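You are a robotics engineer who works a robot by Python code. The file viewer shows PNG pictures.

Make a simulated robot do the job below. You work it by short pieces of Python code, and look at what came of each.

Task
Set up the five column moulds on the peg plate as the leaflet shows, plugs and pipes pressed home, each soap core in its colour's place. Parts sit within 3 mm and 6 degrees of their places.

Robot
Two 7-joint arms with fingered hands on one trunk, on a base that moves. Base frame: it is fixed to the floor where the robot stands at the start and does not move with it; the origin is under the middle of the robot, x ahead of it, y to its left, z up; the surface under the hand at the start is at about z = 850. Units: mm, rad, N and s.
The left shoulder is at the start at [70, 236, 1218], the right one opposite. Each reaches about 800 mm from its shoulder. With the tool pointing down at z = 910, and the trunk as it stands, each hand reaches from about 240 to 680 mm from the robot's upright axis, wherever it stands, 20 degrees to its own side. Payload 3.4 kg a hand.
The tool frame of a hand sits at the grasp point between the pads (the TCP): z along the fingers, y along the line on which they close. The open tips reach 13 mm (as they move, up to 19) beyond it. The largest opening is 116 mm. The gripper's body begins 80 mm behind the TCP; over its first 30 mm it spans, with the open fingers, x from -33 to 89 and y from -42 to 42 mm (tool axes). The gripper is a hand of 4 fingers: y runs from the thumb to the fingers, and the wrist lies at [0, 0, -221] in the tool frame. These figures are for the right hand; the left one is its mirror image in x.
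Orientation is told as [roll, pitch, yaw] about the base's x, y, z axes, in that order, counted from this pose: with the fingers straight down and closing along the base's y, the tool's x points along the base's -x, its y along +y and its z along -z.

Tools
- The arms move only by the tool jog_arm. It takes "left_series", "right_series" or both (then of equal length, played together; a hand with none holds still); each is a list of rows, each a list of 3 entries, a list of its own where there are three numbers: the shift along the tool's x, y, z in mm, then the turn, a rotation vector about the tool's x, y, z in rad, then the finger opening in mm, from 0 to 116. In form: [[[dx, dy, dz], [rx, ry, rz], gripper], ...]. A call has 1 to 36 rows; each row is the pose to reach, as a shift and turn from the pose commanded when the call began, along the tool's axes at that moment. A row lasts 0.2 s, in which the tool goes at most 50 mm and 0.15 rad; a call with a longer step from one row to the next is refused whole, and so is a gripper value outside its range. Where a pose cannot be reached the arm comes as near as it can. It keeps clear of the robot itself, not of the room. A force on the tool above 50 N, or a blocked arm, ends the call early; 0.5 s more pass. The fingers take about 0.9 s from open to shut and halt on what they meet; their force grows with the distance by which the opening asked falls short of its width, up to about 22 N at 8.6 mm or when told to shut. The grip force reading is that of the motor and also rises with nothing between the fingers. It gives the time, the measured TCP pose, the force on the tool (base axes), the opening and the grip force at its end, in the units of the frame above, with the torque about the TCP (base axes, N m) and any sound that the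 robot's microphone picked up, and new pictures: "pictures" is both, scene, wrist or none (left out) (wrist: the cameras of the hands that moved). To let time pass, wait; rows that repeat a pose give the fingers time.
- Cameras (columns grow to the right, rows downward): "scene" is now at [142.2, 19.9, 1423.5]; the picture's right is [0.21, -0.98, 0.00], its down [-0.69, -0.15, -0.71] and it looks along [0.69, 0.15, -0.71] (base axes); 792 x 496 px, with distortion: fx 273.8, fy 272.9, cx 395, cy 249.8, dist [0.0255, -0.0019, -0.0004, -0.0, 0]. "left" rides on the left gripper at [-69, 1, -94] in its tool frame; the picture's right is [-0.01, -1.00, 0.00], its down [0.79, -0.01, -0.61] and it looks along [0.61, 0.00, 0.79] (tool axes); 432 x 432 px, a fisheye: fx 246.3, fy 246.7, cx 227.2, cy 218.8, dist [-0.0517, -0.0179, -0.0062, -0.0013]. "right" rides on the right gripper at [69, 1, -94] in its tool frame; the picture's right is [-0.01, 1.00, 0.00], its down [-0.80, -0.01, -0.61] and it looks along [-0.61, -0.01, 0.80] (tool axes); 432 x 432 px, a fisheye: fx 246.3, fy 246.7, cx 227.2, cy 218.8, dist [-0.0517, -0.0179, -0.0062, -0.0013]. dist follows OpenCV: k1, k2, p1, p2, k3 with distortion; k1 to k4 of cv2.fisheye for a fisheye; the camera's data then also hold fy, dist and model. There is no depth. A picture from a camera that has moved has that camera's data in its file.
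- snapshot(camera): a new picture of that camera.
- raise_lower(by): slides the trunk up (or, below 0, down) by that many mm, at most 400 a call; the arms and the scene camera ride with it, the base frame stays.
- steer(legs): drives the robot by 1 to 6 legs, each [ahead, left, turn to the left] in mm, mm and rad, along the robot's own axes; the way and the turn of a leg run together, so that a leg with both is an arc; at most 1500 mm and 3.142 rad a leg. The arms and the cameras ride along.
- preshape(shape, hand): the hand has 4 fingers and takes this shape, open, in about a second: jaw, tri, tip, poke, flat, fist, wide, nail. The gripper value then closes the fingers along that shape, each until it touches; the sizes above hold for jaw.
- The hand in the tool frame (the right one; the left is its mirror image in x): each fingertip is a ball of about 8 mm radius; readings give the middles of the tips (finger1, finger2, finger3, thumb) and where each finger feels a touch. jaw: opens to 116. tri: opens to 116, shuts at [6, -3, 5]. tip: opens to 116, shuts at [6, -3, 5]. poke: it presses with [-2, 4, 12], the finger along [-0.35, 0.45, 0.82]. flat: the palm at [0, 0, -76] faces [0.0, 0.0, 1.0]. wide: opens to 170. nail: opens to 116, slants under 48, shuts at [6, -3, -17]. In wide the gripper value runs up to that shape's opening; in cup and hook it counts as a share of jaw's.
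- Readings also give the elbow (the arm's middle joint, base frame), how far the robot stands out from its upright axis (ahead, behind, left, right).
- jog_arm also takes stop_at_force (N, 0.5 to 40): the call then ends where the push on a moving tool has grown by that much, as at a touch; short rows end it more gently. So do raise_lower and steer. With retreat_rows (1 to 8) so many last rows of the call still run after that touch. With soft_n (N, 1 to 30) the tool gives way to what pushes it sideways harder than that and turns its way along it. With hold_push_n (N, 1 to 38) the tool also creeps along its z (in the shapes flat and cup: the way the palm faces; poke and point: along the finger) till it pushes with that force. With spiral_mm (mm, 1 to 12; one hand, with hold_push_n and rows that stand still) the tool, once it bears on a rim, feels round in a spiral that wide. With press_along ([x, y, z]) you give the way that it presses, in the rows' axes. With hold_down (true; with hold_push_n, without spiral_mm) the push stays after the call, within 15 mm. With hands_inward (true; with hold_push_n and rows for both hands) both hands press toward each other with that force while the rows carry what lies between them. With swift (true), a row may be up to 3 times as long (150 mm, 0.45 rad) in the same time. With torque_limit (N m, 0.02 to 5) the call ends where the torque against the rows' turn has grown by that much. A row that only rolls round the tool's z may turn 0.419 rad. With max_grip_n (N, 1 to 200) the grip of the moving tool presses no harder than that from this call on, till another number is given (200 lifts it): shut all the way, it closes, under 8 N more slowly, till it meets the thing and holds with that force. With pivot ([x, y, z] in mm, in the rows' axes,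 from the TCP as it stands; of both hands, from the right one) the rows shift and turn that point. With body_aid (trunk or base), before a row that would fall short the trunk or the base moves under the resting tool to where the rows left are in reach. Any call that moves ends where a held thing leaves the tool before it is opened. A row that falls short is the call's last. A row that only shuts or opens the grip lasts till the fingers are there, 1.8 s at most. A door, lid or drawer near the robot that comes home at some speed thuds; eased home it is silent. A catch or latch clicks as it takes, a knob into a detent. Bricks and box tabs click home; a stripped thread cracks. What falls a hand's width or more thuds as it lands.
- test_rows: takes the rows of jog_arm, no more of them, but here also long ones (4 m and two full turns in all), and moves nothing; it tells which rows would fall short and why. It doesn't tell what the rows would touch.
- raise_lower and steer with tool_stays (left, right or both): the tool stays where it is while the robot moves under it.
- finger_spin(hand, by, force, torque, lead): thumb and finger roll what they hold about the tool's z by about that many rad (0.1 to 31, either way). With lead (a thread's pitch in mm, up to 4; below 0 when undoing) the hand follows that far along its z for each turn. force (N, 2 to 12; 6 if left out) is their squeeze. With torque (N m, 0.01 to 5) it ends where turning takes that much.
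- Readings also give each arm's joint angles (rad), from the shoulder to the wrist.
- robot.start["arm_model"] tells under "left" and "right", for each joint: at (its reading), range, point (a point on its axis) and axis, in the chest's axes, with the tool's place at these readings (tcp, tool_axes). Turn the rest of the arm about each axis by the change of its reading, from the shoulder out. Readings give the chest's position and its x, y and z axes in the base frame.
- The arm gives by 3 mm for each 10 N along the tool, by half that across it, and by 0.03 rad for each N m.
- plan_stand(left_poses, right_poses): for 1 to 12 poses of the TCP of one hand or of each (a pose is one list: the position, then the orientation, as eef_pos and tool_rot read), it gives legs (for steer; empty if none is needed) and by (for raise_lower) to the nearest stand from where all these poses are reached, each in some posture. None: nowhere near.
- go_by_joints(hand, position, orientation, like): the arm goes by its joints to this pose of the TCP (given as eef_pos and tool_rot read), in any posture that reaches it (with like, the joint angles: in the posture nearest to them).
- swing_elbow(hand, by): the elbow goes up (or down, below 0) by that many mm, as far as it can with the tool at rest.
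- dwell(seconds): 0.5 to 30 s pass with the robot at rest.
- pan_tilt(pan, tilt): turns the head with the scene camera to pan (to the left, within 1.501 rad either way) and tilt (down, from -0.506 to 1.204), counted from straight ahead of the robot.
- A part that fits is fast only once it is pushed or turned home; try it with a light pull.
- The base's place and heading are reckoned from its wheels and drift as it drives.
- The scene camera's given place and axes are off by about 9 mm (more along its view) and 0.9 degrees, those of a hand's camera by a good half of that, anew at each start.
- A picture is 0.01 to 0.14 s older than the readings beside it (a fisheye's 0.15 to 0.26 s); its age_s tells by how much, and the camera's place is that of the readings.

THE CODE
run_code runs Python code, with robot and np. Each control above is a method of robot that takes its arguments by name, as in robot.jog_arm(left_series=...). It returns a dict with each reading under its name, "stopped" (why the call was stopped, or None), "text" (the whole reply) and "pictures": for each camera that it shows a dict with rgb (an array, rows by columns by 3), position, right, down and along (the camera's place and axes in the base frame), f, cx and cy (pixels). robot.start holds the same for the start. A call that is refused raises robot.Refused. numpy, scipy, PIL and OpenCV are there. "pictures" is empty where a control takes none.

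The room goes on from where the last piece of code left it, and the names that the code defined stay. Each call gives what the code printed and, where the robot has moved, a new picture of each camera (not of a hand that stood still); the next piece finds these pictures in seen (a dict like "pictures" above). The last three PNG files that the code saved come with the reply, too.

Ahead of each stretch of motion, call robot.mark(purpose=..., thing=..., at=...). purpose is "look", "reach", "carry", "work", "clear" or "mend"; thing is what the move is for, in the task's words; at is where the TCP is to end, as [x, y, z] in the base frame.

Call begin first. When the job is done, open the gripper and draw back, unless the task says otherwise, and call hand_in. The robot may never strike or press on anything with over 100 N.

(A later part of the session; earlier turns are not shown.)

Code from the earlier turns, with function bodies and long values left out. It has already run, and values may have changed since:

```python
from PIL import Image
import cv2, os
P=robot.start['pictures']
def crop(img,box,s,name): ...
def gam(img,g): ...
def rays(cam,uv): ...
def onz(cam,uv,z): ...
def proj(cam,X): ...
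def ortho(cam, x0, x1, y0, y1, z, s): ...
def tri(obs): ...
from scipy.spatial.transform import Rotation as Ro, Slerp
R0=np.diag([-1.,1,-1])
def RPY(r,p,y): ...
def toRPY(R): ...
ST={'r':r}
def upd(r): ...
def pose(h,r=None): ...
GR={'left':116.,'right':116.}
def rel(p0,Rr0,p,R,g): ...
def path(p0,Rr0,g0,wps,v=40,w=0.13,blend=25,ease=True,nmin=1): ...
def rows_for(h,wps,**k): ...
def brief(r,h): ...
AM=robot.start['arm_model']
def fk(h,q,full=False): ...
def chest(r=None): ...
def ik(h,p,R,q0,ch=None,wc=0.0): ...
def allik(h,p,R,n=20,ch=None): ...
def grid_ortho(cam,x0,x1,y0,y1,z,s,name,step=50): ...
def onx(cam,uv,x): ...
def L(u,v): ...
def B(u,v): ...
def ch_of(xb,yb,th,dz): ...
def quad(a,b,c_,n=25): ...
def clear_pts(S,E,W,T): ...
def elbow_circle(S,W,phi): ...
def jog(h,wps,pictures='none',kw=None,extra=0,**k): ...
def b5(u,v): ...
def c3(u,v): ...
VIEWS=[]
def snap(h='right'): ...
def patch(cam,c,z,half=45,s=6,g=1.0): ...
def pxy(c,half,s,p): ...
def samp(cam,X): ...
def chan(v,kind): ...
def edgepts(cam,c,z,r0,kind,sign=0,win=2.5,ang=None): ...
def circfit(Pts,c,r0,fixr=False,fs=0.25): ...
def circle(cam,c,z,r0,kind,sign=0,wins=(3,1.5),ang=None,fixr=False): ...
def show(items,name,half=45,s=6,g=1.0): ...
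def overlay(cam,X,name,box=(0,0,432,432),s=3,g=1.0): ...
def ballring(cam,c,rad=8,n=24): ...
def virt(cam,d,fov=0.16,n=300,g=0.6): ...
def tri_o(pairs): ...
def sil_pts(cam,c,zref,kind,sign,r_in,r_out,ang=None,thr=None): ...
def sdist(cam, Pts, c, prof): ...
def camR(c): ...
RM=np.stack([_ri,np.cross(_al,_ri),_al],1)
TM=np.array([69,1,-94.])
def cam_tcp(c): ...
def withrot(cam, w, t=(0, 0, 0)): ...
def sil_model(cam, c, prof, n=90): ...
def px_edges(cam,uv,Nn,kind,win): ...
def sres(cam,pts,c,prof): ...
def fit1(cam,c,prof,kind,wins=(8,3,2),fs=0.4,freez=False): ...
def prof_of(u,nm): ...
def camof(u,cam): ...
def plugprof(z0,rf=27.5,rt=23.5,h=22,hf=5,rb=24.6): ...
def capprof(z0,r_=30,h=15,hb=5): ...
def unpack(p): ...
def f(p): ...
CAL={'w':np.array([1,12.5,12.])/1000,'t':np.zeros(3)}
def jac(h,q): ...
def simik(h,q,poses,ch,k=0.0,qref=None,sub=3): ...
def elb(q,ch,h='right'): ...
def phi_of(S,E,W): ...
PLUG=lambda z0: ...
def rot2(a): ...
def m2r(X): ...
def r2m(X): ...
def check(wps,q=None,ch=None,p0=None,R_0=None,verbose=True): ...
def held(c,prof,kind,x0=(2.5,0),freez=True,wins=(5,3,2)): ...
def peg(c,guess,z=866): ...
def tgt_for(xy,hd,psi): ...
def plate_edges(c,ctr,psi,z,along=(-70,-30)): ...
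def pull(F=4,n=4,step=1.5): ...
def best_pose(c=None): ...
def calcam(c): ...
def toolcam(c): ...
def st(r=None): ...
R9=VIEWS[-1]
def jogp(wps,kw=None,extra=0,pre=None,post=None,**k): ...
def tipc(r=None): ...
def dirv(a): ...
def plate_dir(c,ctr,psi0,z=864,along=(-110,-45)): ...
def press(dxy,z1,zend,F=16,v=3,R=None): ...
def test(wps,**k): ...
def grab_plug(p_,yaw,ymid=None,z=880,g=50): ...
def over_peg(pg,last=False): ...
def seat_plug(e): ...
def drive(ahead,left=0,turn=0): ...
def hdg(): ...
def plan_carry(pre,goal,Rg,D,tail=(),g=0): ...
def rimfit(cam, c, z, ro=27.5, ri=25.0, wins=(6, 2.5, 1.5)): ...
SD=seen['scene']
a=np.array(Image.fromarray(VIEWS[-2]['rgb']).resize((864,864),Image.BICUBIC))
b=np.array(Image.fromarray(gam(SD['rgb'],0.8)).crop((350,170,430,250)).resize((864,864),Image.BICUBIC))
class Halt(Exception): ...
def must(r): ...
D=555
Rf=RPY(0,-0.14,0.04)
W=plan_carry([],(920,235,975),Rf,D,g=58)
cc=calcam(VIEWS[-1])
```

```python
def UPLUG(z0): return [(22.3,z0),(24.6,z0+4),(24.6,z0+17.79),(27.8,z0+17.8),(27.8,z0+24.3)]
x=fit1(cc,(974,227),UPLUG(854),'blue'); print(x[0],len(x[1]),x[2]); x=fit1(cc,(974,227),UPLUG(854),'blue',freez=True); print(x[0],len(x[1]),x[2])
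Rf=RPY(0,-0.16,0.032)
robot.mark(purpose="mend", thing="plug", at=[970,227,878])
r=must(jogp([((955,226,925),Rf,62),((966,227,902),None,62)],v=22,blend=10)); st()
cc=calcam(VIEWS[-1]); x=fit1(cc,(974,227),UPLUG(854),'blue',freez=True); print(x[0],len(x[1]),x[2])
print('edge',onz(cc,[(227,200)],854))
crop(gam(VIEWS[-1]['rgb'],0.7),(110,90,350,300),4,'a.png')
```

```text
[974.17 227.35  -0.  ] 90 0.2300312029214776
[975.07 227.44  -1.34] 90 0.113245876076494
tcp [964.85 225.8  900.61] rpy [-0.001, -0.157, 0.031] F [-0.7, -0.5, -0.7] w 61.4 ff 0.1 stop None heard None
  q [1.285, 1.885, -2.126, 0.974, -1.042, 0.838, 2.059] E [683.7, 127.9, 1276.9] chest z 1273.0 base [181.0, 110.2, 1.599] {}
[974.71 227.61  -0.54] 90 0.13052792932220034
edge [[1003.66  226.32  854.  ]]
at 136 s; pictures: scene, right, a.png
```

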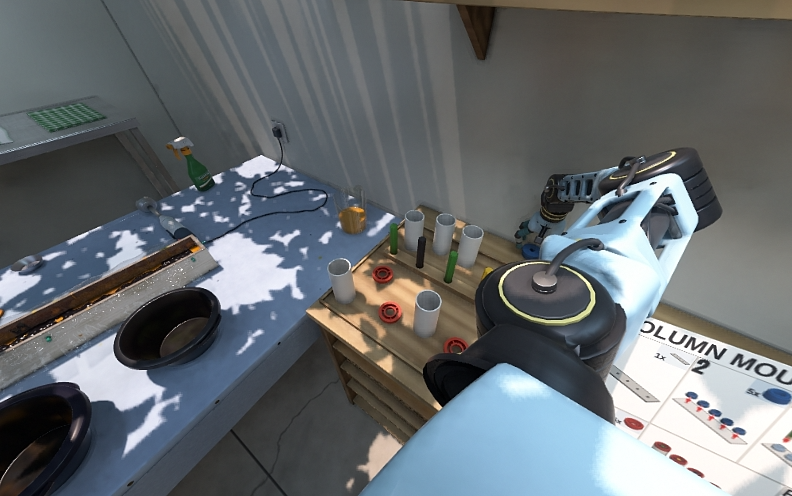

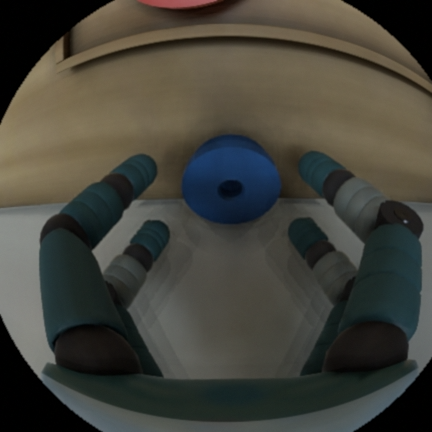

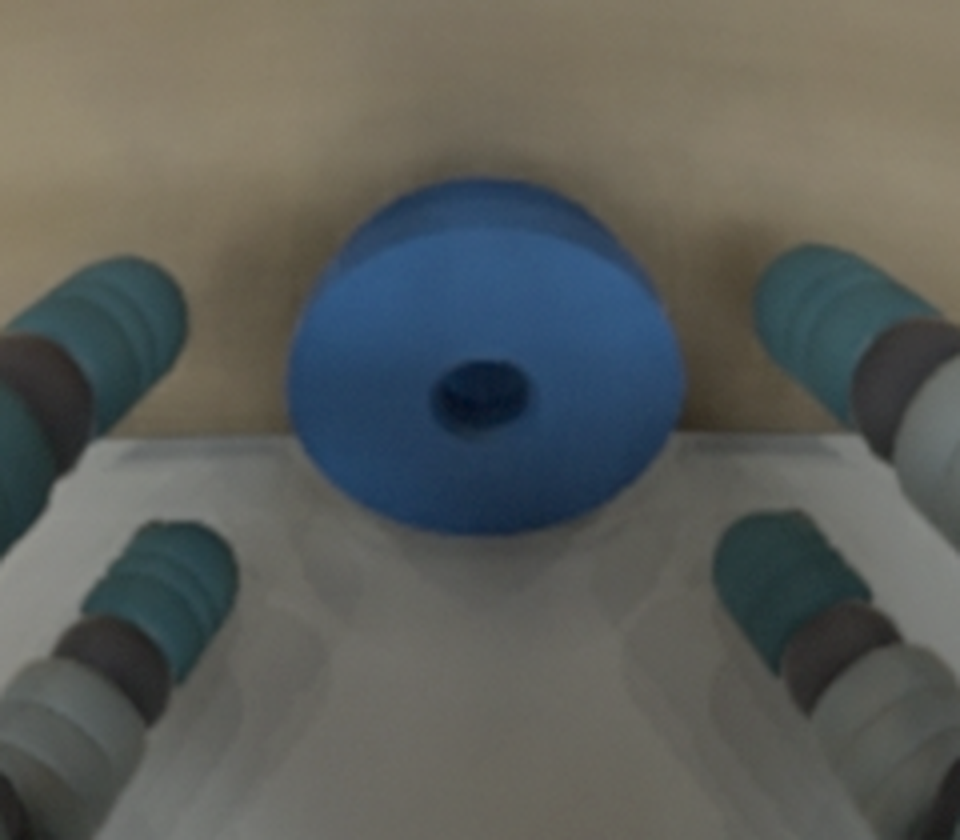

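```python
r=must(jogp([((970.5,227.6,878),Rf,60)],v=5,ease=False,kw=dict(stop_at_force=4))); st()
def grip(N,g=0,n=2):
    r=upd(robot.jog_arm(right_series=[[[0,0,0],[0,0,0],float(g)]]*n,max_grip_n=N)); GR['right']=g; snap(); st()
    print('  tips',r['right_fingertips'],'touch',r.get('right_touch'),tipc()); return r
r=grip(6,n=3)
crop(gam(VIEWS[-1]['rgb'],0.7),(110,90,350,300),3,'a.png')
```

```text
tcp [971.91 228.05 878.91] rpy [0.001, -0.164, 0.031] F [0.1, 0.2, 0.0] w 60.0 ff 0.2 stop None heard None
  q [1.379, 1.789, -2.332, 0.855, -0.88, 0.791, 1.974] E [688.0, 146.5, 1256.9] chest z 1273.0 base [181.0, 110.2, 1.599] {}
tcp [971.39 228.98 881.86] rpy [0.003, -0.171, 0.031] F [-1.7, 0.7, 4.7] w 33.0 ff 6.1 stop None heard None
  q [1.374, 1.792, -2.321, 0.859, -0.888, 0.789, 1.979] E [687.1, 146.3, 1261.7] chest z 1272.8 base [181.0, 110.2, 1.599] {'right_mean force': [-0.25, -0.03, 1.2]}
  tips [[18.8, 23.3, 3.8], [-19.9, 23.2, 4.0], [-19.0, -22.5, 3.1], [18.8, -23.2, 3.8]] touch [[13.7, 19.9, 4.6], [-15.6, 23.1, 10.3], [-16.3, -25.0, 11.3], [14.0, -19.2, 5.2]] (array([-0.09,  0.38, 29.95]), np.float64(3.7))
at 139 s; pictures: scene, right, a.png
```

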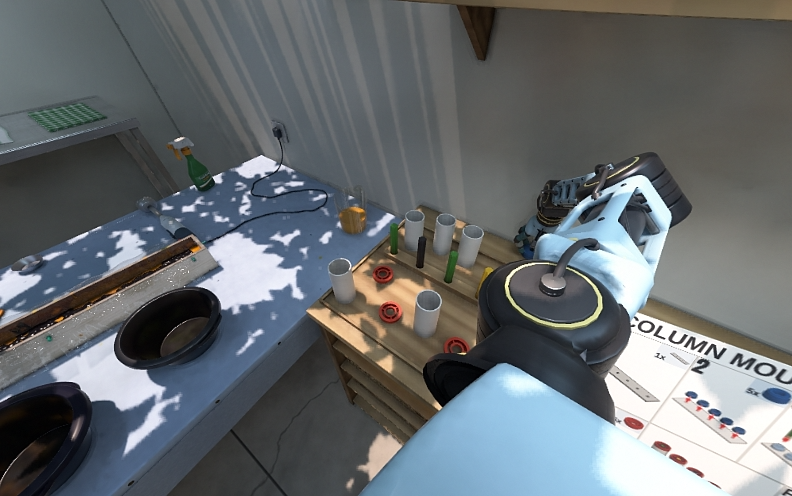

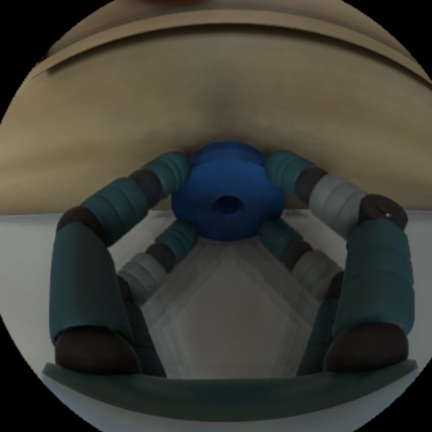

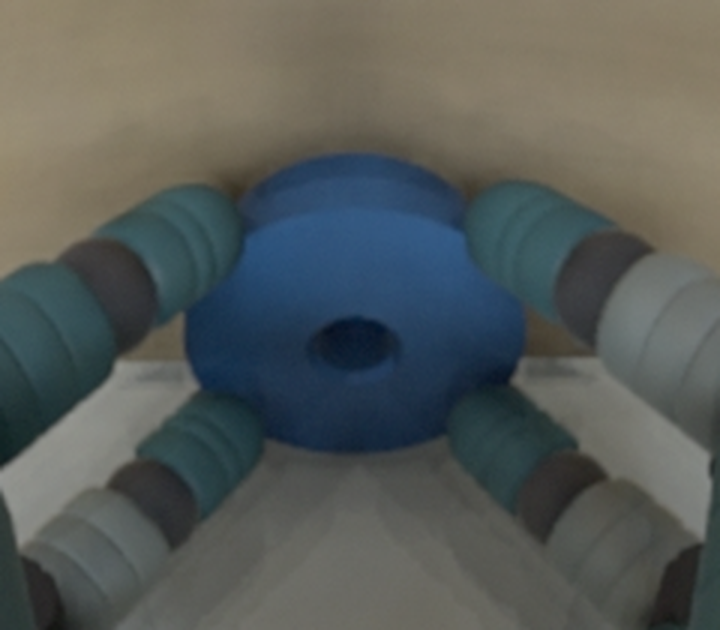

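```python
CAL['t']=np.array([-5.5,-2.5,3.6])
ZT,ZF,ZP=850.0,856.4,860.4
x=fit1(calcam(VIEWS[-1]),(974,227),UPLUG(ZT),'blue',freez=True,wins=(4,3,2)); print(x[0],len(x[1]),x[2])
x=fit1(calcam(VIEWS[-2]),(974,227),UPLUG(ZT),'blue',freez=True); print(x[0],len(x[1]),x[2])
# the commanded pose is still the one before the fingers pushed the hand up
r=must(upd(robot.jog_arm(right_series=[[[0,0,0],[0,0,0],58.],[[0.3,0,2.2],[0,0,0],58.],[[0.7,0,4.5],[0,0,0],58.],[[0.7,0,4.5],[0,0,0],58.]],stop_at_force=5))); GR['right']=58; snap(); st()
r=grip(6,n=3)
crop(gam(VIEWS[-1]['rgb'],0.7),(110,90,350,300),3,'a.png')
```

```text
[976.29 228.73   0.02] 66 0.1541156543271144
[975.51 226.14  -1.12] 90 0.1503467931119689
tcp [971.51 229.12 874.67] rpy [0.0, -0.165, 0.031] F [-0.8, 0.1, -0.9] w 58.0 ff 0.1 stop None heard None
  q [1.393, 1.772, -2.377, 0.841, -0.841, 0.777, 1.96] E [689.4, 153.4, 1260.4] chest z 1272.9 base [181.0, 110.2, 1.599] {}
tcp [971.6  229.17 874.46] rpy [0.0, -0.165, 0.031] F [-0.1, -0.7, -0.2] w 31.3 ff 3.9 stop None heard None
  q [1.395, 1.772, -2.379, 0.841, -0.84, 0.777, 1.958] E [689.4, 153.4, 1260.4] chest z 1272.9 base [181.0, 110.2, 1.599] {'right_mean force': [0.03, -0.27, 0.05]}
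  tips [[18.8, 21.5, 4.0], [-19.3, 31.6, 5.1], [-19.1, -31.4, 5.9], [19.3, -19.6, 4.5]] touch [[12.8, 17.5, 5.1], [-17.1, 26.1, 3.6], [-16.8, -25.2, 4.1], [14.0, -15.1, 4.5]] (array([-7.52,  0.28, 33.6 ]), np.float64(4.9))
at 144 s; pictures: scene, right, a.png
```

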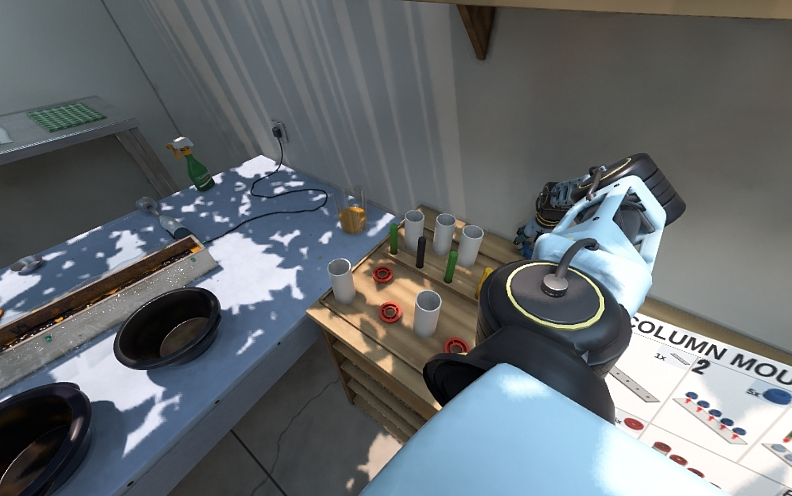

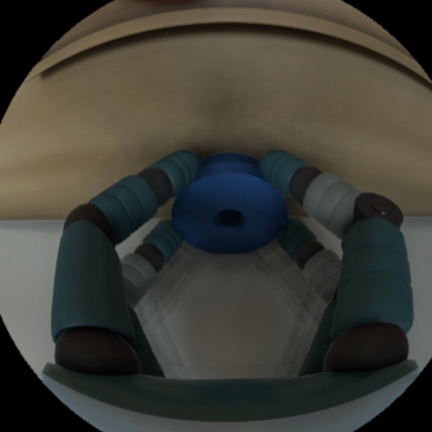

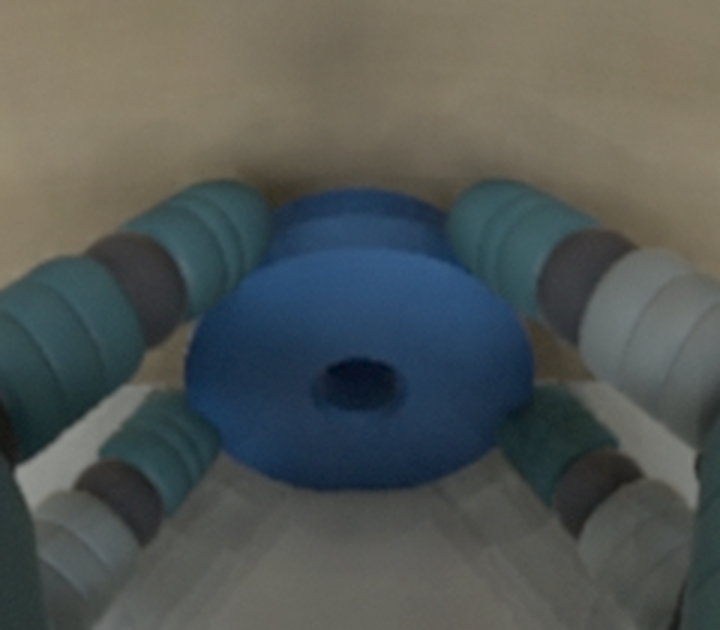

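```python
t,Rt=best_pose()
robot.mark(purpose="mend", thing="plug", at=[t[0]-45,t[1],t[2]])
r=must(jogp([((t[0]-45,t[1],t[2]+0.3),Rt,0)],v=9)); st(); print(tipc(),r.get('right_touch'))
x=fit1(calcam(VIEWS[-1]),(t[0]-45+7,t[1]),UPLUG(ZT),'blue',freez=True,wins=(5,3,2)); print(x[0],len(x[1]),x[2])
p_=x[0][:2]
r=must(jogp([((p_[0],p_[1],876),RPY(0,0,0.032),60)],pre=60,v=5,w=0.06,ease=False,extra=1)); st()
x=fit1(calcam(VIEWS[-1]),p_,UPLUG(ZT),'blue',freez=True,wins=(5,3,2)); print(x[0],len(x[1]),x[2])
```

```text
tcp [926.63 228.26 876.34] rpy [0.002, -0.166, 0.031] F [-0.3, 0.0, -0.6] w 31.3 ff 4.3 stop None heard None
  q [1.159, 1.937, -2.091, 1.21, -1.115, 0.688, 2.227] E [682.3, 117.2, 1289.0] chest z 1272.9 base [181.0, 110.2, 1.599] {}
(array([-7.64, -0.05, 33.34]), np.float64(4.6)) [[13.2, 16.7, 4.6], [-16.7, 24.7, 3.9], [-16.4, -25.1, 3.7], [14.2, -15.1, 4.1]]
[934.21 228.53   2.1 ] 64 0.42705748568132573
tcp [933.47 228.51 874.98] rpy [0.004, 0.001, 0.029] F [0.1, -1.2, 0.6] w 60.3 ff 0.0 stop None heard None
  q [1.351, 1.787, -2.32, 0.869, -0.785, 0.93, 1.925] E [687.2, 150.6, 1263.0] chest z 1272.9 base [181.0, 110.2, 1.599] {}
[935.   228.89   1.31] 90 0.13807307258721005
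at 148 s; pictures: scene, right
```

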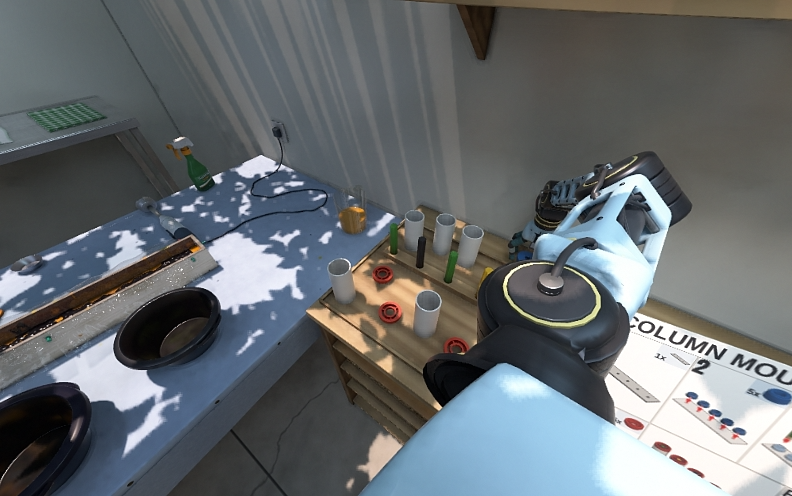

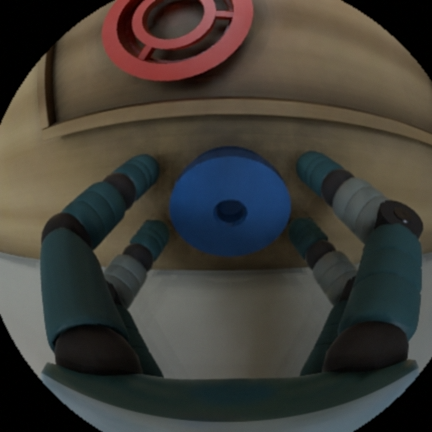

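```python
r=must(upd(robot.jog_arm(right_series=[[[-2.2,0.3,-0.7],[0,0,0],60.]]*2)))
r=grip(7,n=3)
print(held(VIEWS[-1],UPLUG(-25),'blue',x0=(0,0)))
crop(gam(VIEWS[-1]['rgb'],0.7),(110,90,350,300),3,'a.png')
```

```text
tcp [936.53 230.67 876.25] rpy [0.003, 0.001, 0.031] F [0.5, -0.3, -0.2] w 40.3 ff 7.3 stop None heard None
  q [1.36, 1.772, -2.337, 0.845, -0.766, 0.939, 1.913] E [687.8, 152.4, 1263.8] chest z 1272.9 base [181.0, 110.2, 1.599] {'right_mean force': [-0.04, -0.04, 0.01]}
  tips [[18.8, 27.9, 3.8], [-19.2, 27.5, 4.4], [-18.8, -27.7, 4.9], [18.0, -27.1, 3.2]] touch [[14.2, 24.5, 3.4], [-16.9, 23.9, 3.6], [-16.1, -23.7, 4.0], [17.7, -23.0, 4.1]] (array([-0.37,  0.35, 33.3 ]), np.float64(4.1))
(array([ 0.9 ,  0.16, 24.63]), 86, 0.22)
at 151 s; pictures: scene, right, a.png
```

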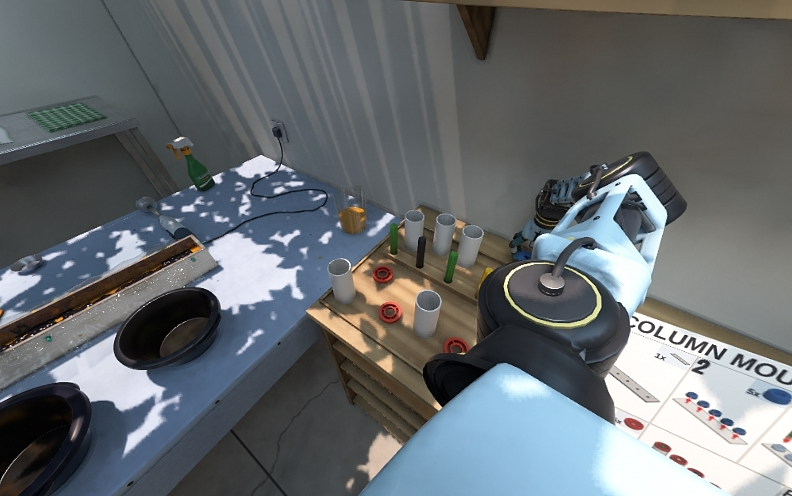

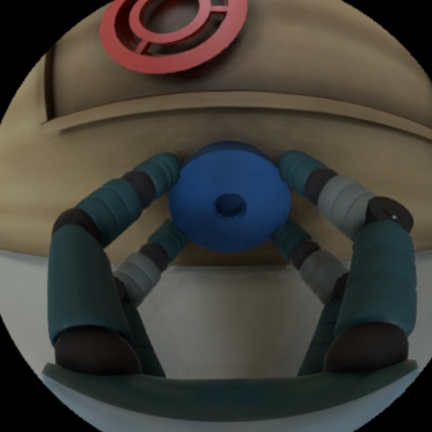

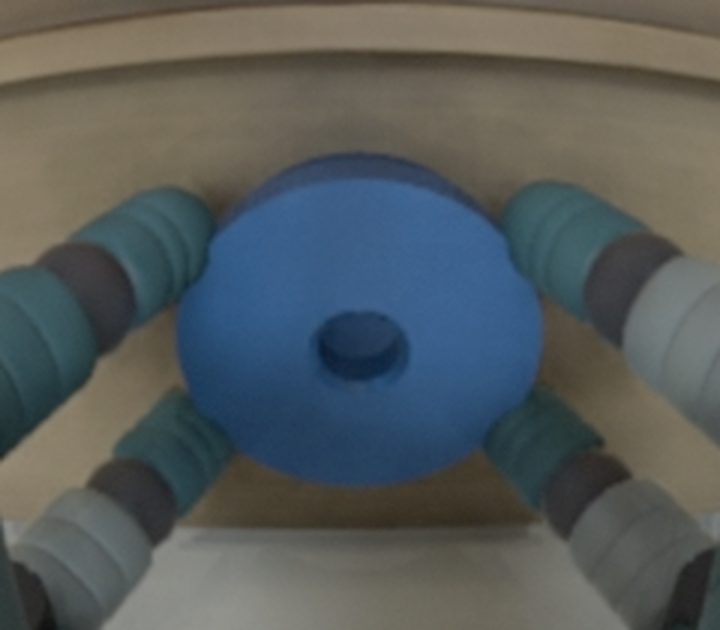

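```python
SC=robot.snapshot(camera='scene')['pictures']['scene']
_=grid_ortho(SC,-100,600,450,950,828,1.6,'a.png',50)
crop(SC['rgb'],(0,200,400,496),3,'b.png')
print('corner',tri([(SC,(264,155)),(SD,(216,141))]))
print('pot1',tri([(SC,(168,322)),(SD,(104,251))]))
```

```text
corner (array([ 928.55, 1585.8 ,  781.96]), [2.214702054868463, 2.214702054868046])
pot1 (array([188.88, 895.07, 837.54]), [4.119429790471662, 4.119429790471644])
at 151 s; pictures: a.png, b.png
```

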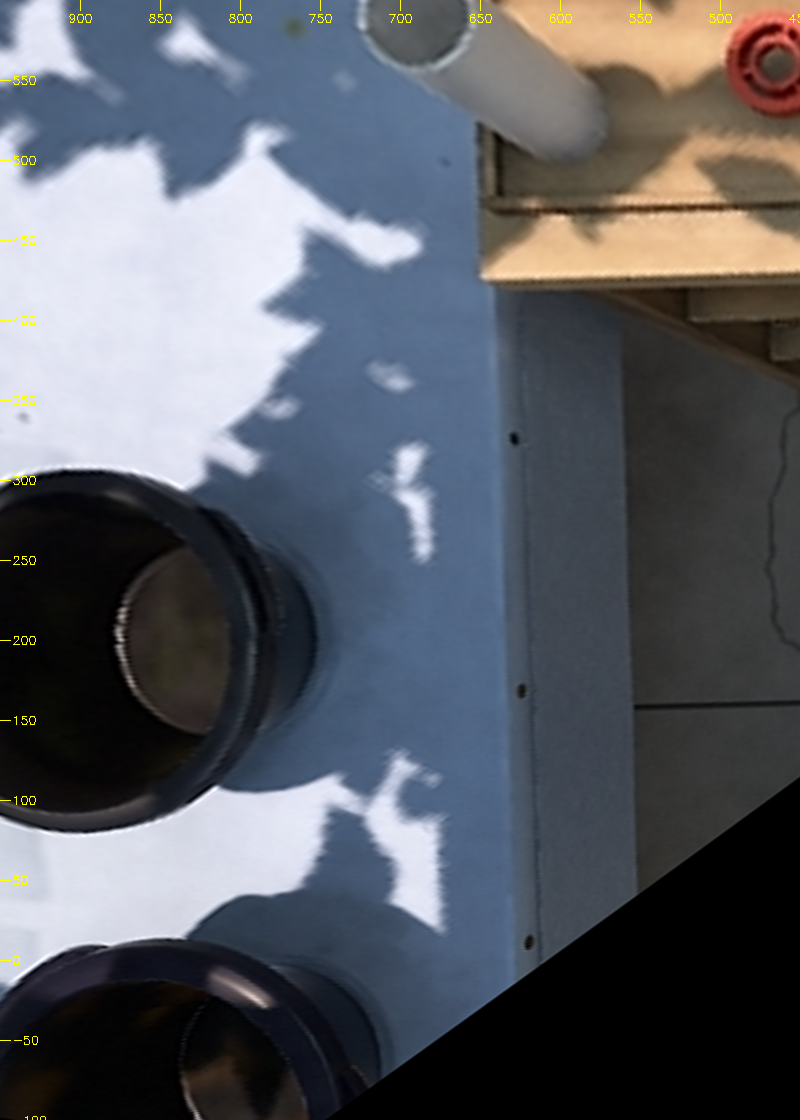

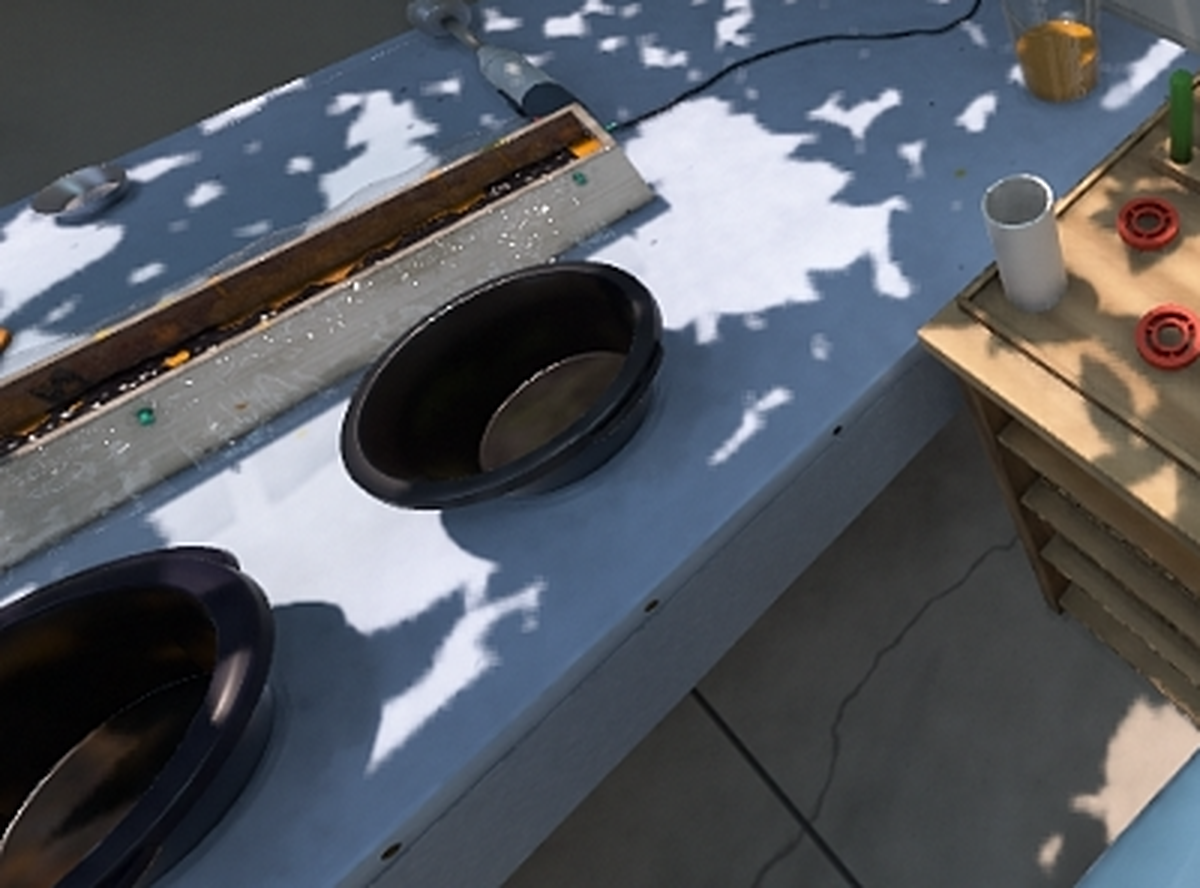

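```python
bx,by,bh=ST['r']['robot x, y, heading']
Rb=Ro.from_euler('z',bh).as_matrix()
def rw(a,l,z): return np.array([bx,by,0])+Rb@np.array([a,l,z],float)
def Rface(side,roll):
    # side +1: fingers point to robot's left; roll about the robot's y axis; roll 0: tool x up
    z=np.array([0,side,0.]); x=Ro.from_euler('y',roll).as_matrix()@np.array([0,0,1.]); return Rb@np.stack([x,np.cross(z,x),z],1)
def simpath(h,wps,q=None,p0=None,R_0=None,ch=None):
    pp,RR=pose(h); p0=pp if p0 is None else p0; R_0=RR if R_0 is None else R_0
    q=np.array(ST['r'][h+'_joint angles']) if q is None else q; ch=ch or chest()
    qs=np.array(simik(h,q,path(p0,R_0,0,wps,v=20,w=0.07),ch)); rg=np.array(AM[h]['range'])
    mg=np.minimum(qs-rg[:,0],rg[:,1]-qs).min(0)
    E=np.array([elb(q,ch,h)[1] for q in qs])
    print(h,'margins',mg,'end',qs[-1],'E',E[-1].round(),'Emax x,z',E[:,0].max().round(),E[:,2].max().round(),'max step',np.abs(np.diff(qs,axis=0)).max().round(2))
    return qs[-1]
H=rw(400,0,1120); t,Rt=best_pose()
for roll in (-0.4,0,0.4):
    WR=[((t[0]-3,t[1],940),None,0),((860,230,1035),RPY(0,0.1,0.03),0),((560,430,1110),None,0),(tuple(H),Rface(1,roll),0)]
    WR[2]=(WR[2][0],Slerp([0,1],Ro.from_matrix([RPY(0,0.1,0.03),Rface(1,roll)]))(0.5).as_matrix(),0)
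    print('roll',roll); simpath('right',WR)
for roll in np.radians([-43,-90,-137,180,137,43]):
    print('left roll',round(np.degrees(roll))); simpath('left',[(tuple(rw(400,90,1120)),Rface(-1,roll),56),(tuple(rw(400,18,1120)),None,56)])
```

```text
roll -0.4
right margins [1.65 0.3  0.35 0.37 1.72 0.51 0.21] end [ 1.01  0.99 -1.42  1.97 -0.15  0.61  2.43] E [ 629.  336. 1184.] Emax x,z 694.0 1349.0 max step 0.14
roll 0
right margins [ 1.65  0.3   0.35  0.41  1.72  0.46 -0.07] end [ 0.93  0.99 -1.33  1.97 -0.23  0.62  2.9 ] E [ 628.  332. 1174.] Emax x,z 693.0 1350.0 max step 0.14
roll 0.4
right margins [ 1.65  0.31  0.35  0.45  1.72  0.41 -0.42] end [ 0.87  0.98 -1.26  1.97 -0.3   0.63  3.35] E [ 626.  328. 1166.] Emax x,z 693.0 1352.0 max step 0.14
left roll -43
left margins [1.02 1.08 0.78 0.18 1.58 0.23 1.71] end [ 1.28  1.07 -1.73  1.98  0.13  0.67 -1.29] E [-284.  313. 1225.] Emax x,z -284.0 1293.0 max step 0.08
left roll -90
left margins [1.02 1.01 0.71 0.17 1.57 0.24 0.86] end [ 1.32  1.07 -1.78  1.98  0.17  0.68 -2.14] E [-283.  316. 1230.] Emax x,z -283.0 1291.0 max step 0.11
left roll -137
left margins [ 1.02  0.88  0.56  0.14  1.56  0.24 -0.02] end [ 1.42  1.06 -1.9   1.98  0.26  0.69 -3.03] E [-282.  321. 1241.] Emax x,z -282.0 1291.0 max step 0.15
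left roll 180
left margins [ 1.02  0.75  0.3   0.01  1.55  0.24 -0.89] end [ 1.57  1.02 -2.08  1.98  0.41  0.71 -3.89] E [-277.  330. 1261.] Emax x,z -277.0 1291.0 max step 0.19
left roll 137
left margins [ 0.48  0.61 -0.36 -0.14  1.37  0.24 -1.83] end [ 1.8   0.92 -2.36  1.98  0.66  0.79 -4.83] E [-263.  347. 1296.] Emax x,z -263.0 1304.0 max step 0.4
left roll 43
left margins [1.02 1.1  0.75 0.19 1.58 0.21 2.35] end [ 1.32  1.07 -1.78  1.98  0.17  0.68  0.18] E [-283.  316. 1230.] Emax x,z -283.0 1303.0 max step 0.06
at 151 s; pictures: none, as the robot has not moved
```

```python
rollR=-0.4; rollL=rollR-np.radians(34); RR_=Rface(1,rollR); RL_=Rface(-1,rollL)
Rm=RPY(0,0.1,0.03)
WR=[((t[0]-3,t[1],935),None,0),((870,225,1035),Rm,0),((580,420,1110),Slerp([0,1],Ro.from_matrix([Rm,RR_]))(0.5).as_matrix(),0),(tuple(H),RR_,0)]
a=path(t,Rt,0,WR,v=30,w=0.1,blend=25)
pl,Rl=pose('left'); b=path(pl,Rl,116,[(tuple(rw(400,90,1120)),RL_,54)],nmin=len(a))
ra=[rel(t,Rt,*q) for q in a]; rb=[rel(pl,Rl,*q) for q in b]; print(len(ra),len(rb))
tt=robot.test_rows(right_series=ra,left_series=rb); print(tt['text'])
assert tt['text'].startswith('every')
robot.mark(purpose="mend", thing="plug", at=list(H))
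r=upd(robot.jog_arm(right_series=ra,left_series=rb,max_grip_n=7)); snap(); st(); GR['left']=54; brief(r,'left'); print(tipc(),r.get('right_touch'))
print(held(VIEWS[-1],UPLUG(-25),'blue',x0=(0,0)))
```

```text
33 33
every row is in reach
left fingertips at the last pose, as now bent (base frame): [[85.0, 487.0, 1055.0], [86.0, 456.0, 1076.0], [83.0, 528.0, 1186.0], [82.0, 559.0, 1166.0]]
right fingertips at the last pose, as now bent (base frame): [[164.0, 527.0, 1148.0], [164.0, 541.0, 1113.0], [166.0, 490.0, 1091.0], [166.0, 476.0, 1126.0]]
tcp [ 167.55  506.94 1119.13] rpy [1.563, 1.172, 1.593] F [-0.4, 0.6, -0.6] w 38.9 ff 5.3 stop None heard None
  q [1.023, 1.014, -1.44, 2.004, -0.133, 0.595, 2.417] E [629.8, 335.4, 1186.2] chest z 1273.2 base [181.0, 110.2, 1.599] {}
left pos [79.4, 508.1, 1120.2] rot [-1.577, 0.577, 1.589] F [-0.4, 0.4, -0.3] M [-0.02, 0.0, -0.01] w 54.1 ff 0.0 stop None
(array([-0.12, -0.13, 32.9 ]), np.float64(3.7)) [[14.5, 23.4, 4.3], [-15.4, 21.5, 3.9], [-15.3, -22.4, 3.8], [16.1, -21.7, 4.8]]
(array([ 0.52,  0.05, 25.85]), 61, 0.34)
at 159 s; pictures: scene, right, left
```

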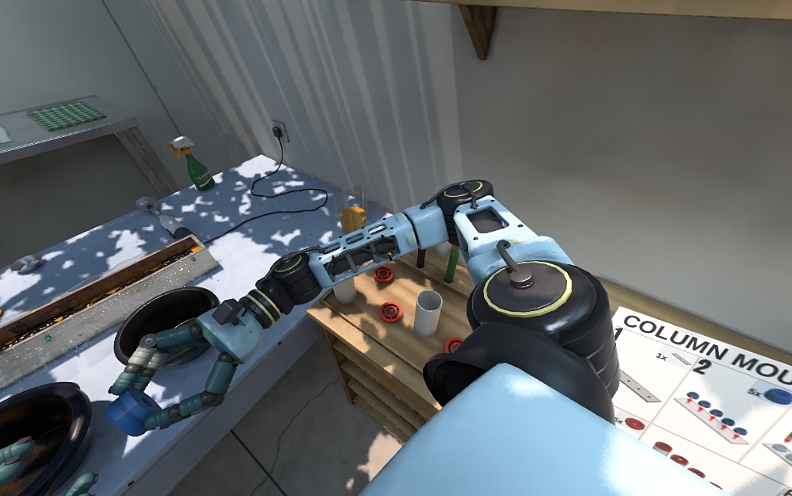

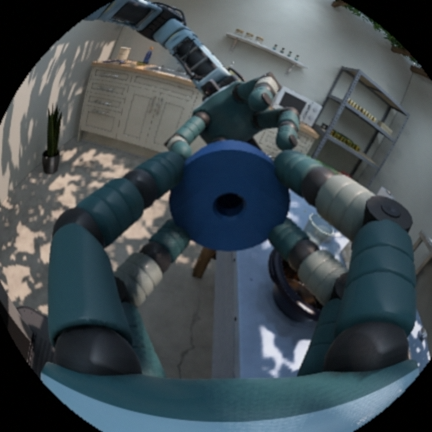

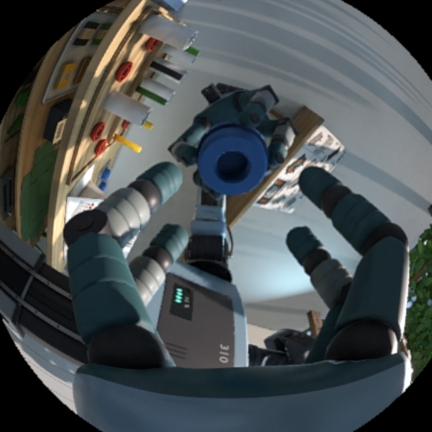

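```python
LH=robot.snapshot(camera='left')['pictures']['left']; LH['tcp'],LH['Rt']=pose('left')
# nominal left mount from pictures
Ms=[];Ts=[]
for c,rr_ in ((P['left'],robot.start),(LH,ST['r'])):
    tl,Rl=pose('left',rr_); Ms.append(Rl.T@camR(c)); Ts.append(Rl.T@(c['position']-tl))
U,_,Vt=np.linalg.svd(np.mean(Ms,0)); RML=U@Vt; print(RML.T,Ts)
TML=np.array([-69,1,-94.])
def mountcam(img,base,RMx,TMx,w,tt):
    Rn=RMx@Ro.from_rotvec(w).as_matrix(); o=dict(base); o['rgb']=img; o['position']=TMx+tt; o['right'],o['down'],o['along']=Rn.T; return o
feat=lambda half,kn:[np.array([19,half,4.]),np.array([-19,half,4.]),np.array([-19,-half,4.]),np.array([19,-half,4.]),np.array([29,kn,-38.]),np.array([25,-kn,-38.]),np.array([19,32,-75.]),np.array([19,-32,-75.])]
def fpatch(cam,X,mirror,n=81,half=16):
    d=X-np.array([64,-1.5,-90.]); d/=np.linalg.norm(d); a=np.array([0,1.,0])-d*d[1]; a/=np.linalg.norm(a); b=np.cross(d,a)
    s=np.linspace(-half,half,n); U,V=np.meshgrid(s,s); Q=X+U[...,None]*a+V[...,None]*b
    if mirror: Q=Q*np.array([-1,1,1])
    return samp(cam,Q),Q
pairs=[(P['right']['rgb'],P['left']['rgb'],66,56),(R9['rgb'],LH['rgb'],34.6,52)]
def grad(p):
    g=np.log(p+20); return np.sqrt(sum((cv2.Sobel(g[...,k],cv2.CV_64F,1,0)**2+cv2.Sobel(g[...,k],cv2.CV_64F,0,1)**2) for k in range(3)))
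def views(p):
    out=[]
    for ri,li,half,kn in pairs:
        cr=mountcam(ri,P['right'],RM,TM,CAL['w'],CAL['t']); cl=mountcam(li,P['left'],RML,TML,p[:3]/1000,p[3:])
        for X in feat(half,kn)[:6]: out.append((fpatch(cr,X,False)[0],fpatch(cl,X,True)[0]))
    return out
def cost(p):
    s=0
    for a,b in views(p):
        ga,gb=cv2.GaussianBlur(np.minimum(grad(a),1.2),(0,0),1.5),cv2.GaussianBlur(np.minimum(grad(b),1.2),(0,0),1.5)
        s-=np.corrcoef(ga.ravel(),gb.ravel())[0,1]
    return s+0.02*np.sum((p[:3]/8)**2)
from scipy.optimize import minimize
best=None
for st0 in ([0,0,0,0,0,0],[0,0,0,3,2,0],[0,0,0,0,2,-3],[0,0,0,4,0,3],[0,0,0,-2,3,-3]):
    s=minimize(cost,np.array(st0,float),method='Powell',options=dict(xtol=0.05,ftol=1e-3,maxfev=500))
    print(s.x,round(s.fun,2))
    if best is None or s.fun<best.fun: best=s
v=views(best.x)
im=np.vstack([np.hstack([q[0] for q in v]),np.hstack([q[1] for q in v])]); Image.fromarray(gam(np.clip(im,0,255),0.6)).resize((im.shape[1]*3//2,im.shape[0]*3//2)).save('a.png')
```

```text
[[-0.01 -1.   -0.  ]
 [ 0.8  -0.01 -0.61]
 [ 0.61 -0.01  0.8 ]] [array([-69.81,   1.53, -95.47]), array([-68.47,  -0.89, -95.26])]
[  8.61  -1.59 -13.13  -1.53   5.4   -1.11] -3.79
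[  5.52   1.9  -14.28  -1.8    5.85  -0.93] -3.78
[  0.48  -8.54 -13.63  -2.29   4.41  -0.67] -3.83
[  0.75 -11.3  -13.89  -2.26   4.03  -0.69] -3.82
[ -1.18 -14.66 -13.23  -2.45   3.56  -0.46] -3.78
at 159 s; pictures: a.png
```

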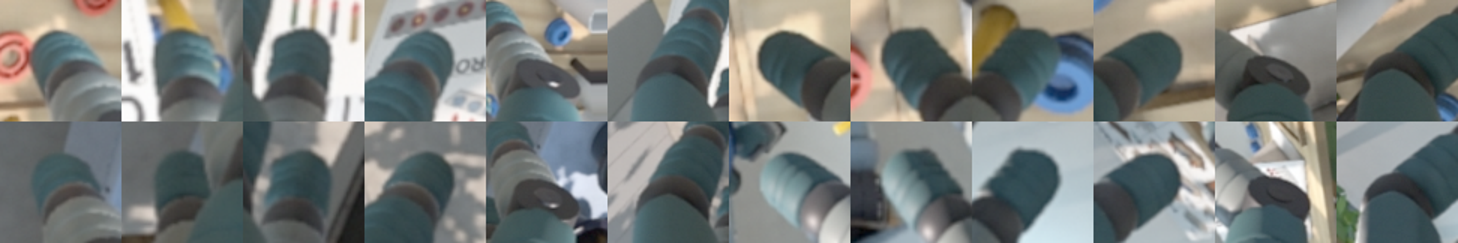

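```python
CALL=best.x.copy()
def ltoolcam(img):
    c=mountcam(img,P['left'],RML,TML,CALL[:3]/1000,CALL[3:]); c['position']=R0@c['position']
    for k in ('right','down','along'): c[k]=R0@c[k]
    return c
def lheld(img,z0,x0=(0,0),wins=(6,3,2)):
    x,pts,m=fit1(ltoolcam(img),x0,PLUG(-z0),'blue',wins=wins,freez=True); return np.array([-x[0],x[1],z0-x[2]]),len(pts),round(m,2)
t,Rt=best_pose(); tl,Rl=pose('left')
fl=t+Rt@np.array([0,0,1.0]); k=Rl.T@(fl-tl); print('by readings: flange face in left tool',k,'axis',Rl.T@Rt[:,2])
print('by camera',lheld(LH['rgb'],k[2],(-k[0],k[1])))
c=ltoolcam(LH['rgb']); hp=lheld(LH['rgb'],k[2],(-k[0],k[1]))[0]
overlay(c,sil_model(c,(-hp[0],hp[1]),PLUG(-hp[2]),40)[2],'a.png',(160,80,310,230),6,0.7)
```

```text
by readings: flange face in left tool [ 1.74  2.95 87.1 ] axis [ 0.01  0.   -1.  ]
by camera (array([ 5.14,  3.15, 89.29]), 81, 0.38)
at 159 s; pictures: a.png
```

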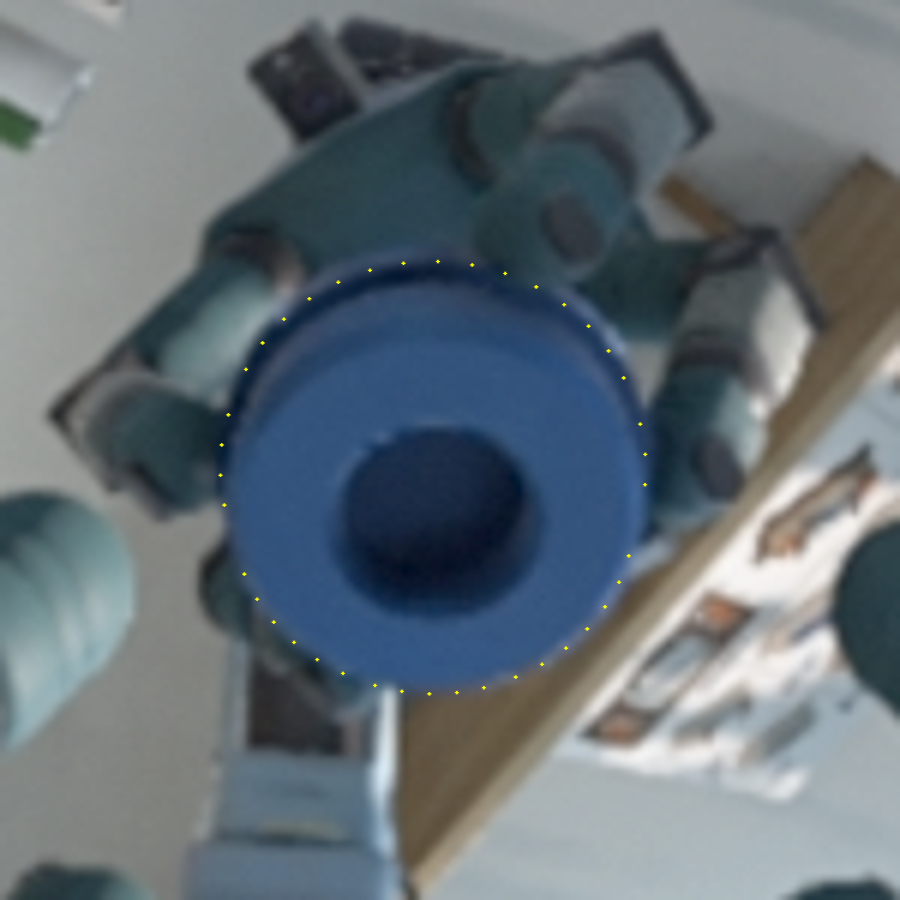

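```python
def lsnap():
    global LH
    LH=robot.snapshot(camera='left')['pictures']['left']; return LH
def lmove(d,n,g,**kw):
    d=np.array(d,float); s=np.cumsum([0.6]+[1]*(n-2)+[0.5]) if n>2 else np.arange(1,n+1); s=s/s[-1]
    r=upd(robot.jog_arm(left_series=[[list(map(float,d*f)),[0,0,0],float(g)] for f in s],**kw)); GR['left']=g; lsnap(); brief(r,'left'); return r
robot.mark(purpose="mend", thing="plug", at=list(rw(400,18,1120)))
r=must(lmove((2.3,3,47),4,52))
t,Rt=pose('right'); t=(t+best_pose()[0])/2; tl,Rl=pose('left')
fl=t+Rt@np.array([0,0,1.0]); k=Rl.T@(fl-tl); print('by readings',k); 
hp=lheld(LH['rgb'],k[2],(-k[0],k[1]),wins=(4,3,2)); print('by camera',hp); hp=hp[0]
c=ltoolcam(LH['rgb']); overlay(c,sil_model(c,(-hp[0],hp[1]),PLUG(-hp[2]),40)[2],'a.png',(130,90,340,280),4.5,0.7)
print(tipc(),r['right_finger_force'])
```

```text
left pos [126.3, 504.6, 1120.1] rot [-1.578, 0.577, 1.589] F [0.3, -0.7, 0.1] M [0.03, -0.01, 0.01] w 51.5 ff 0.0 stop None
by readings [-1.23 -0.05 39.96]
by camera (array([ 0.7 , -0.02, 40.69]), 62, 0.37)
(array([-0.12, -0.13, 32.9 ]), np.float64(3.7)) 5.1
at 160 s; pictures: scene, left, a.png
```

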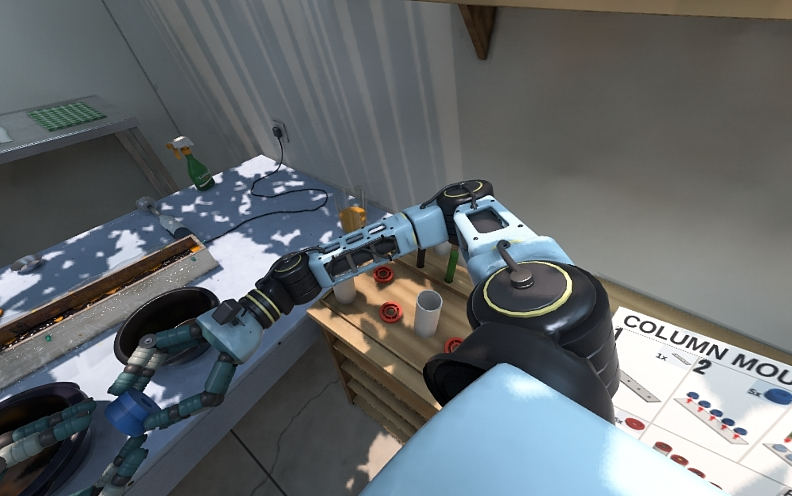

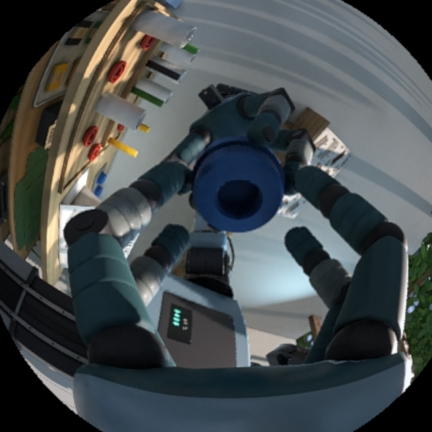

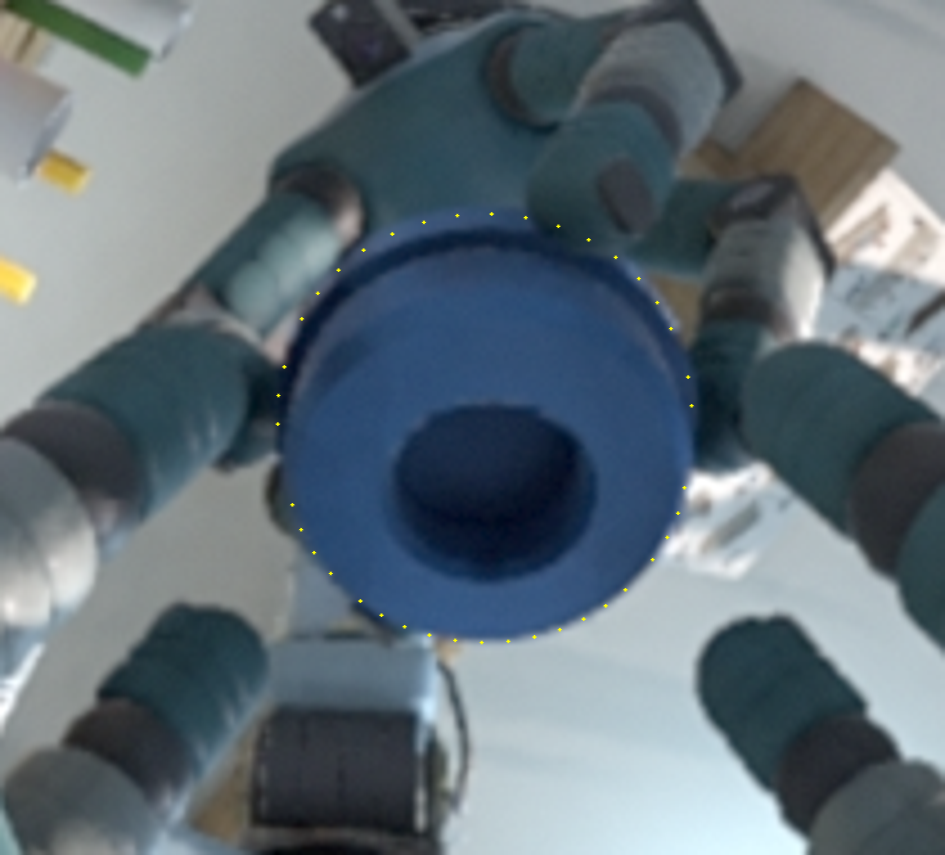

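```python
r=lmove((0,0,22),5,50,stop_at_force=3); print(r.get('left_touch'),r.get('right_touch'),r['right_wrist_force'])
must(r)
print(lheld(LH['rgb'],18.3,wins=(4,3,2)))
r=upd(robot.jog_arm(left_series=[[[0,0,0],[0,0,0],0.]]*4,max_grip_n=8)); GR['left']=0; lsnap(); brief(r,'left'); brief(r,'right')
print(r['left_fingertips'],r.get('left_touch')); print(r['right_fingertips'],r.get('right_touch'))
print(lheld(LH['rgb'],18.3,wins=(4,3,2)))
```

```text
left pos [147.5, 506.2, 1120.0] rot [-1.577, 0.577, 1.589] F [-0.6, 1.8, -0.7] M [0.02, 0.02, 0.01] w 49.9 ff 0.0 stop None
None [[15.6, 23.0, 4.2], [-16.2, 21.8, 3.7], [-15.6, -22.4, 3.4], [16.0, -21.4, 4.4]] [-0.9, 0.1, -0.4]
(array([-0.96,  0.32, 16.36]), 59, 0.28)
left pos [147.0, 506.2, 1119.9] rot [-1.577, 0.576, 1.59] F [-2.6, 0.0, -0.1] M [0.0, 0.05, 0.01] w 34.5 ff 5.9 stop None
right pos [167.4, 506.3, 1120.3] rot [1.563, 1.173, 1.595] F [1.8, -0.5, 0.6] M [-0.01, 0.0, -0.01] w 38.6 ff 4.6 stop None
[[-18.7, 24.6, 4.3], [19.1, 25.4, 5.2], [18.6, -23.3, 4.5], [-20.0, -23.7, 4.5]] [[-14.9, 21.1, 6.5], [15.9, 19.7, 7.1], [14.7, -19.9, 6.0], [-16.1, -19.9, 7.4]]
[[18.6, 27.2, 3.4], [-18.5, 26.9, 3.8], [-19.6, -26.9, 3.4], [19.2, -26.5, 4.3]] [[14.9, 23.2, 3.4], [-16.1, 21.2, 4.6], [-15.4, -23.5, 4.9], [16.1, -21.1, 4.3]]
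(array([-0.84,  0.36, 17.26]), 43, 0.22)
at 164 s; pictures: scene, left
```

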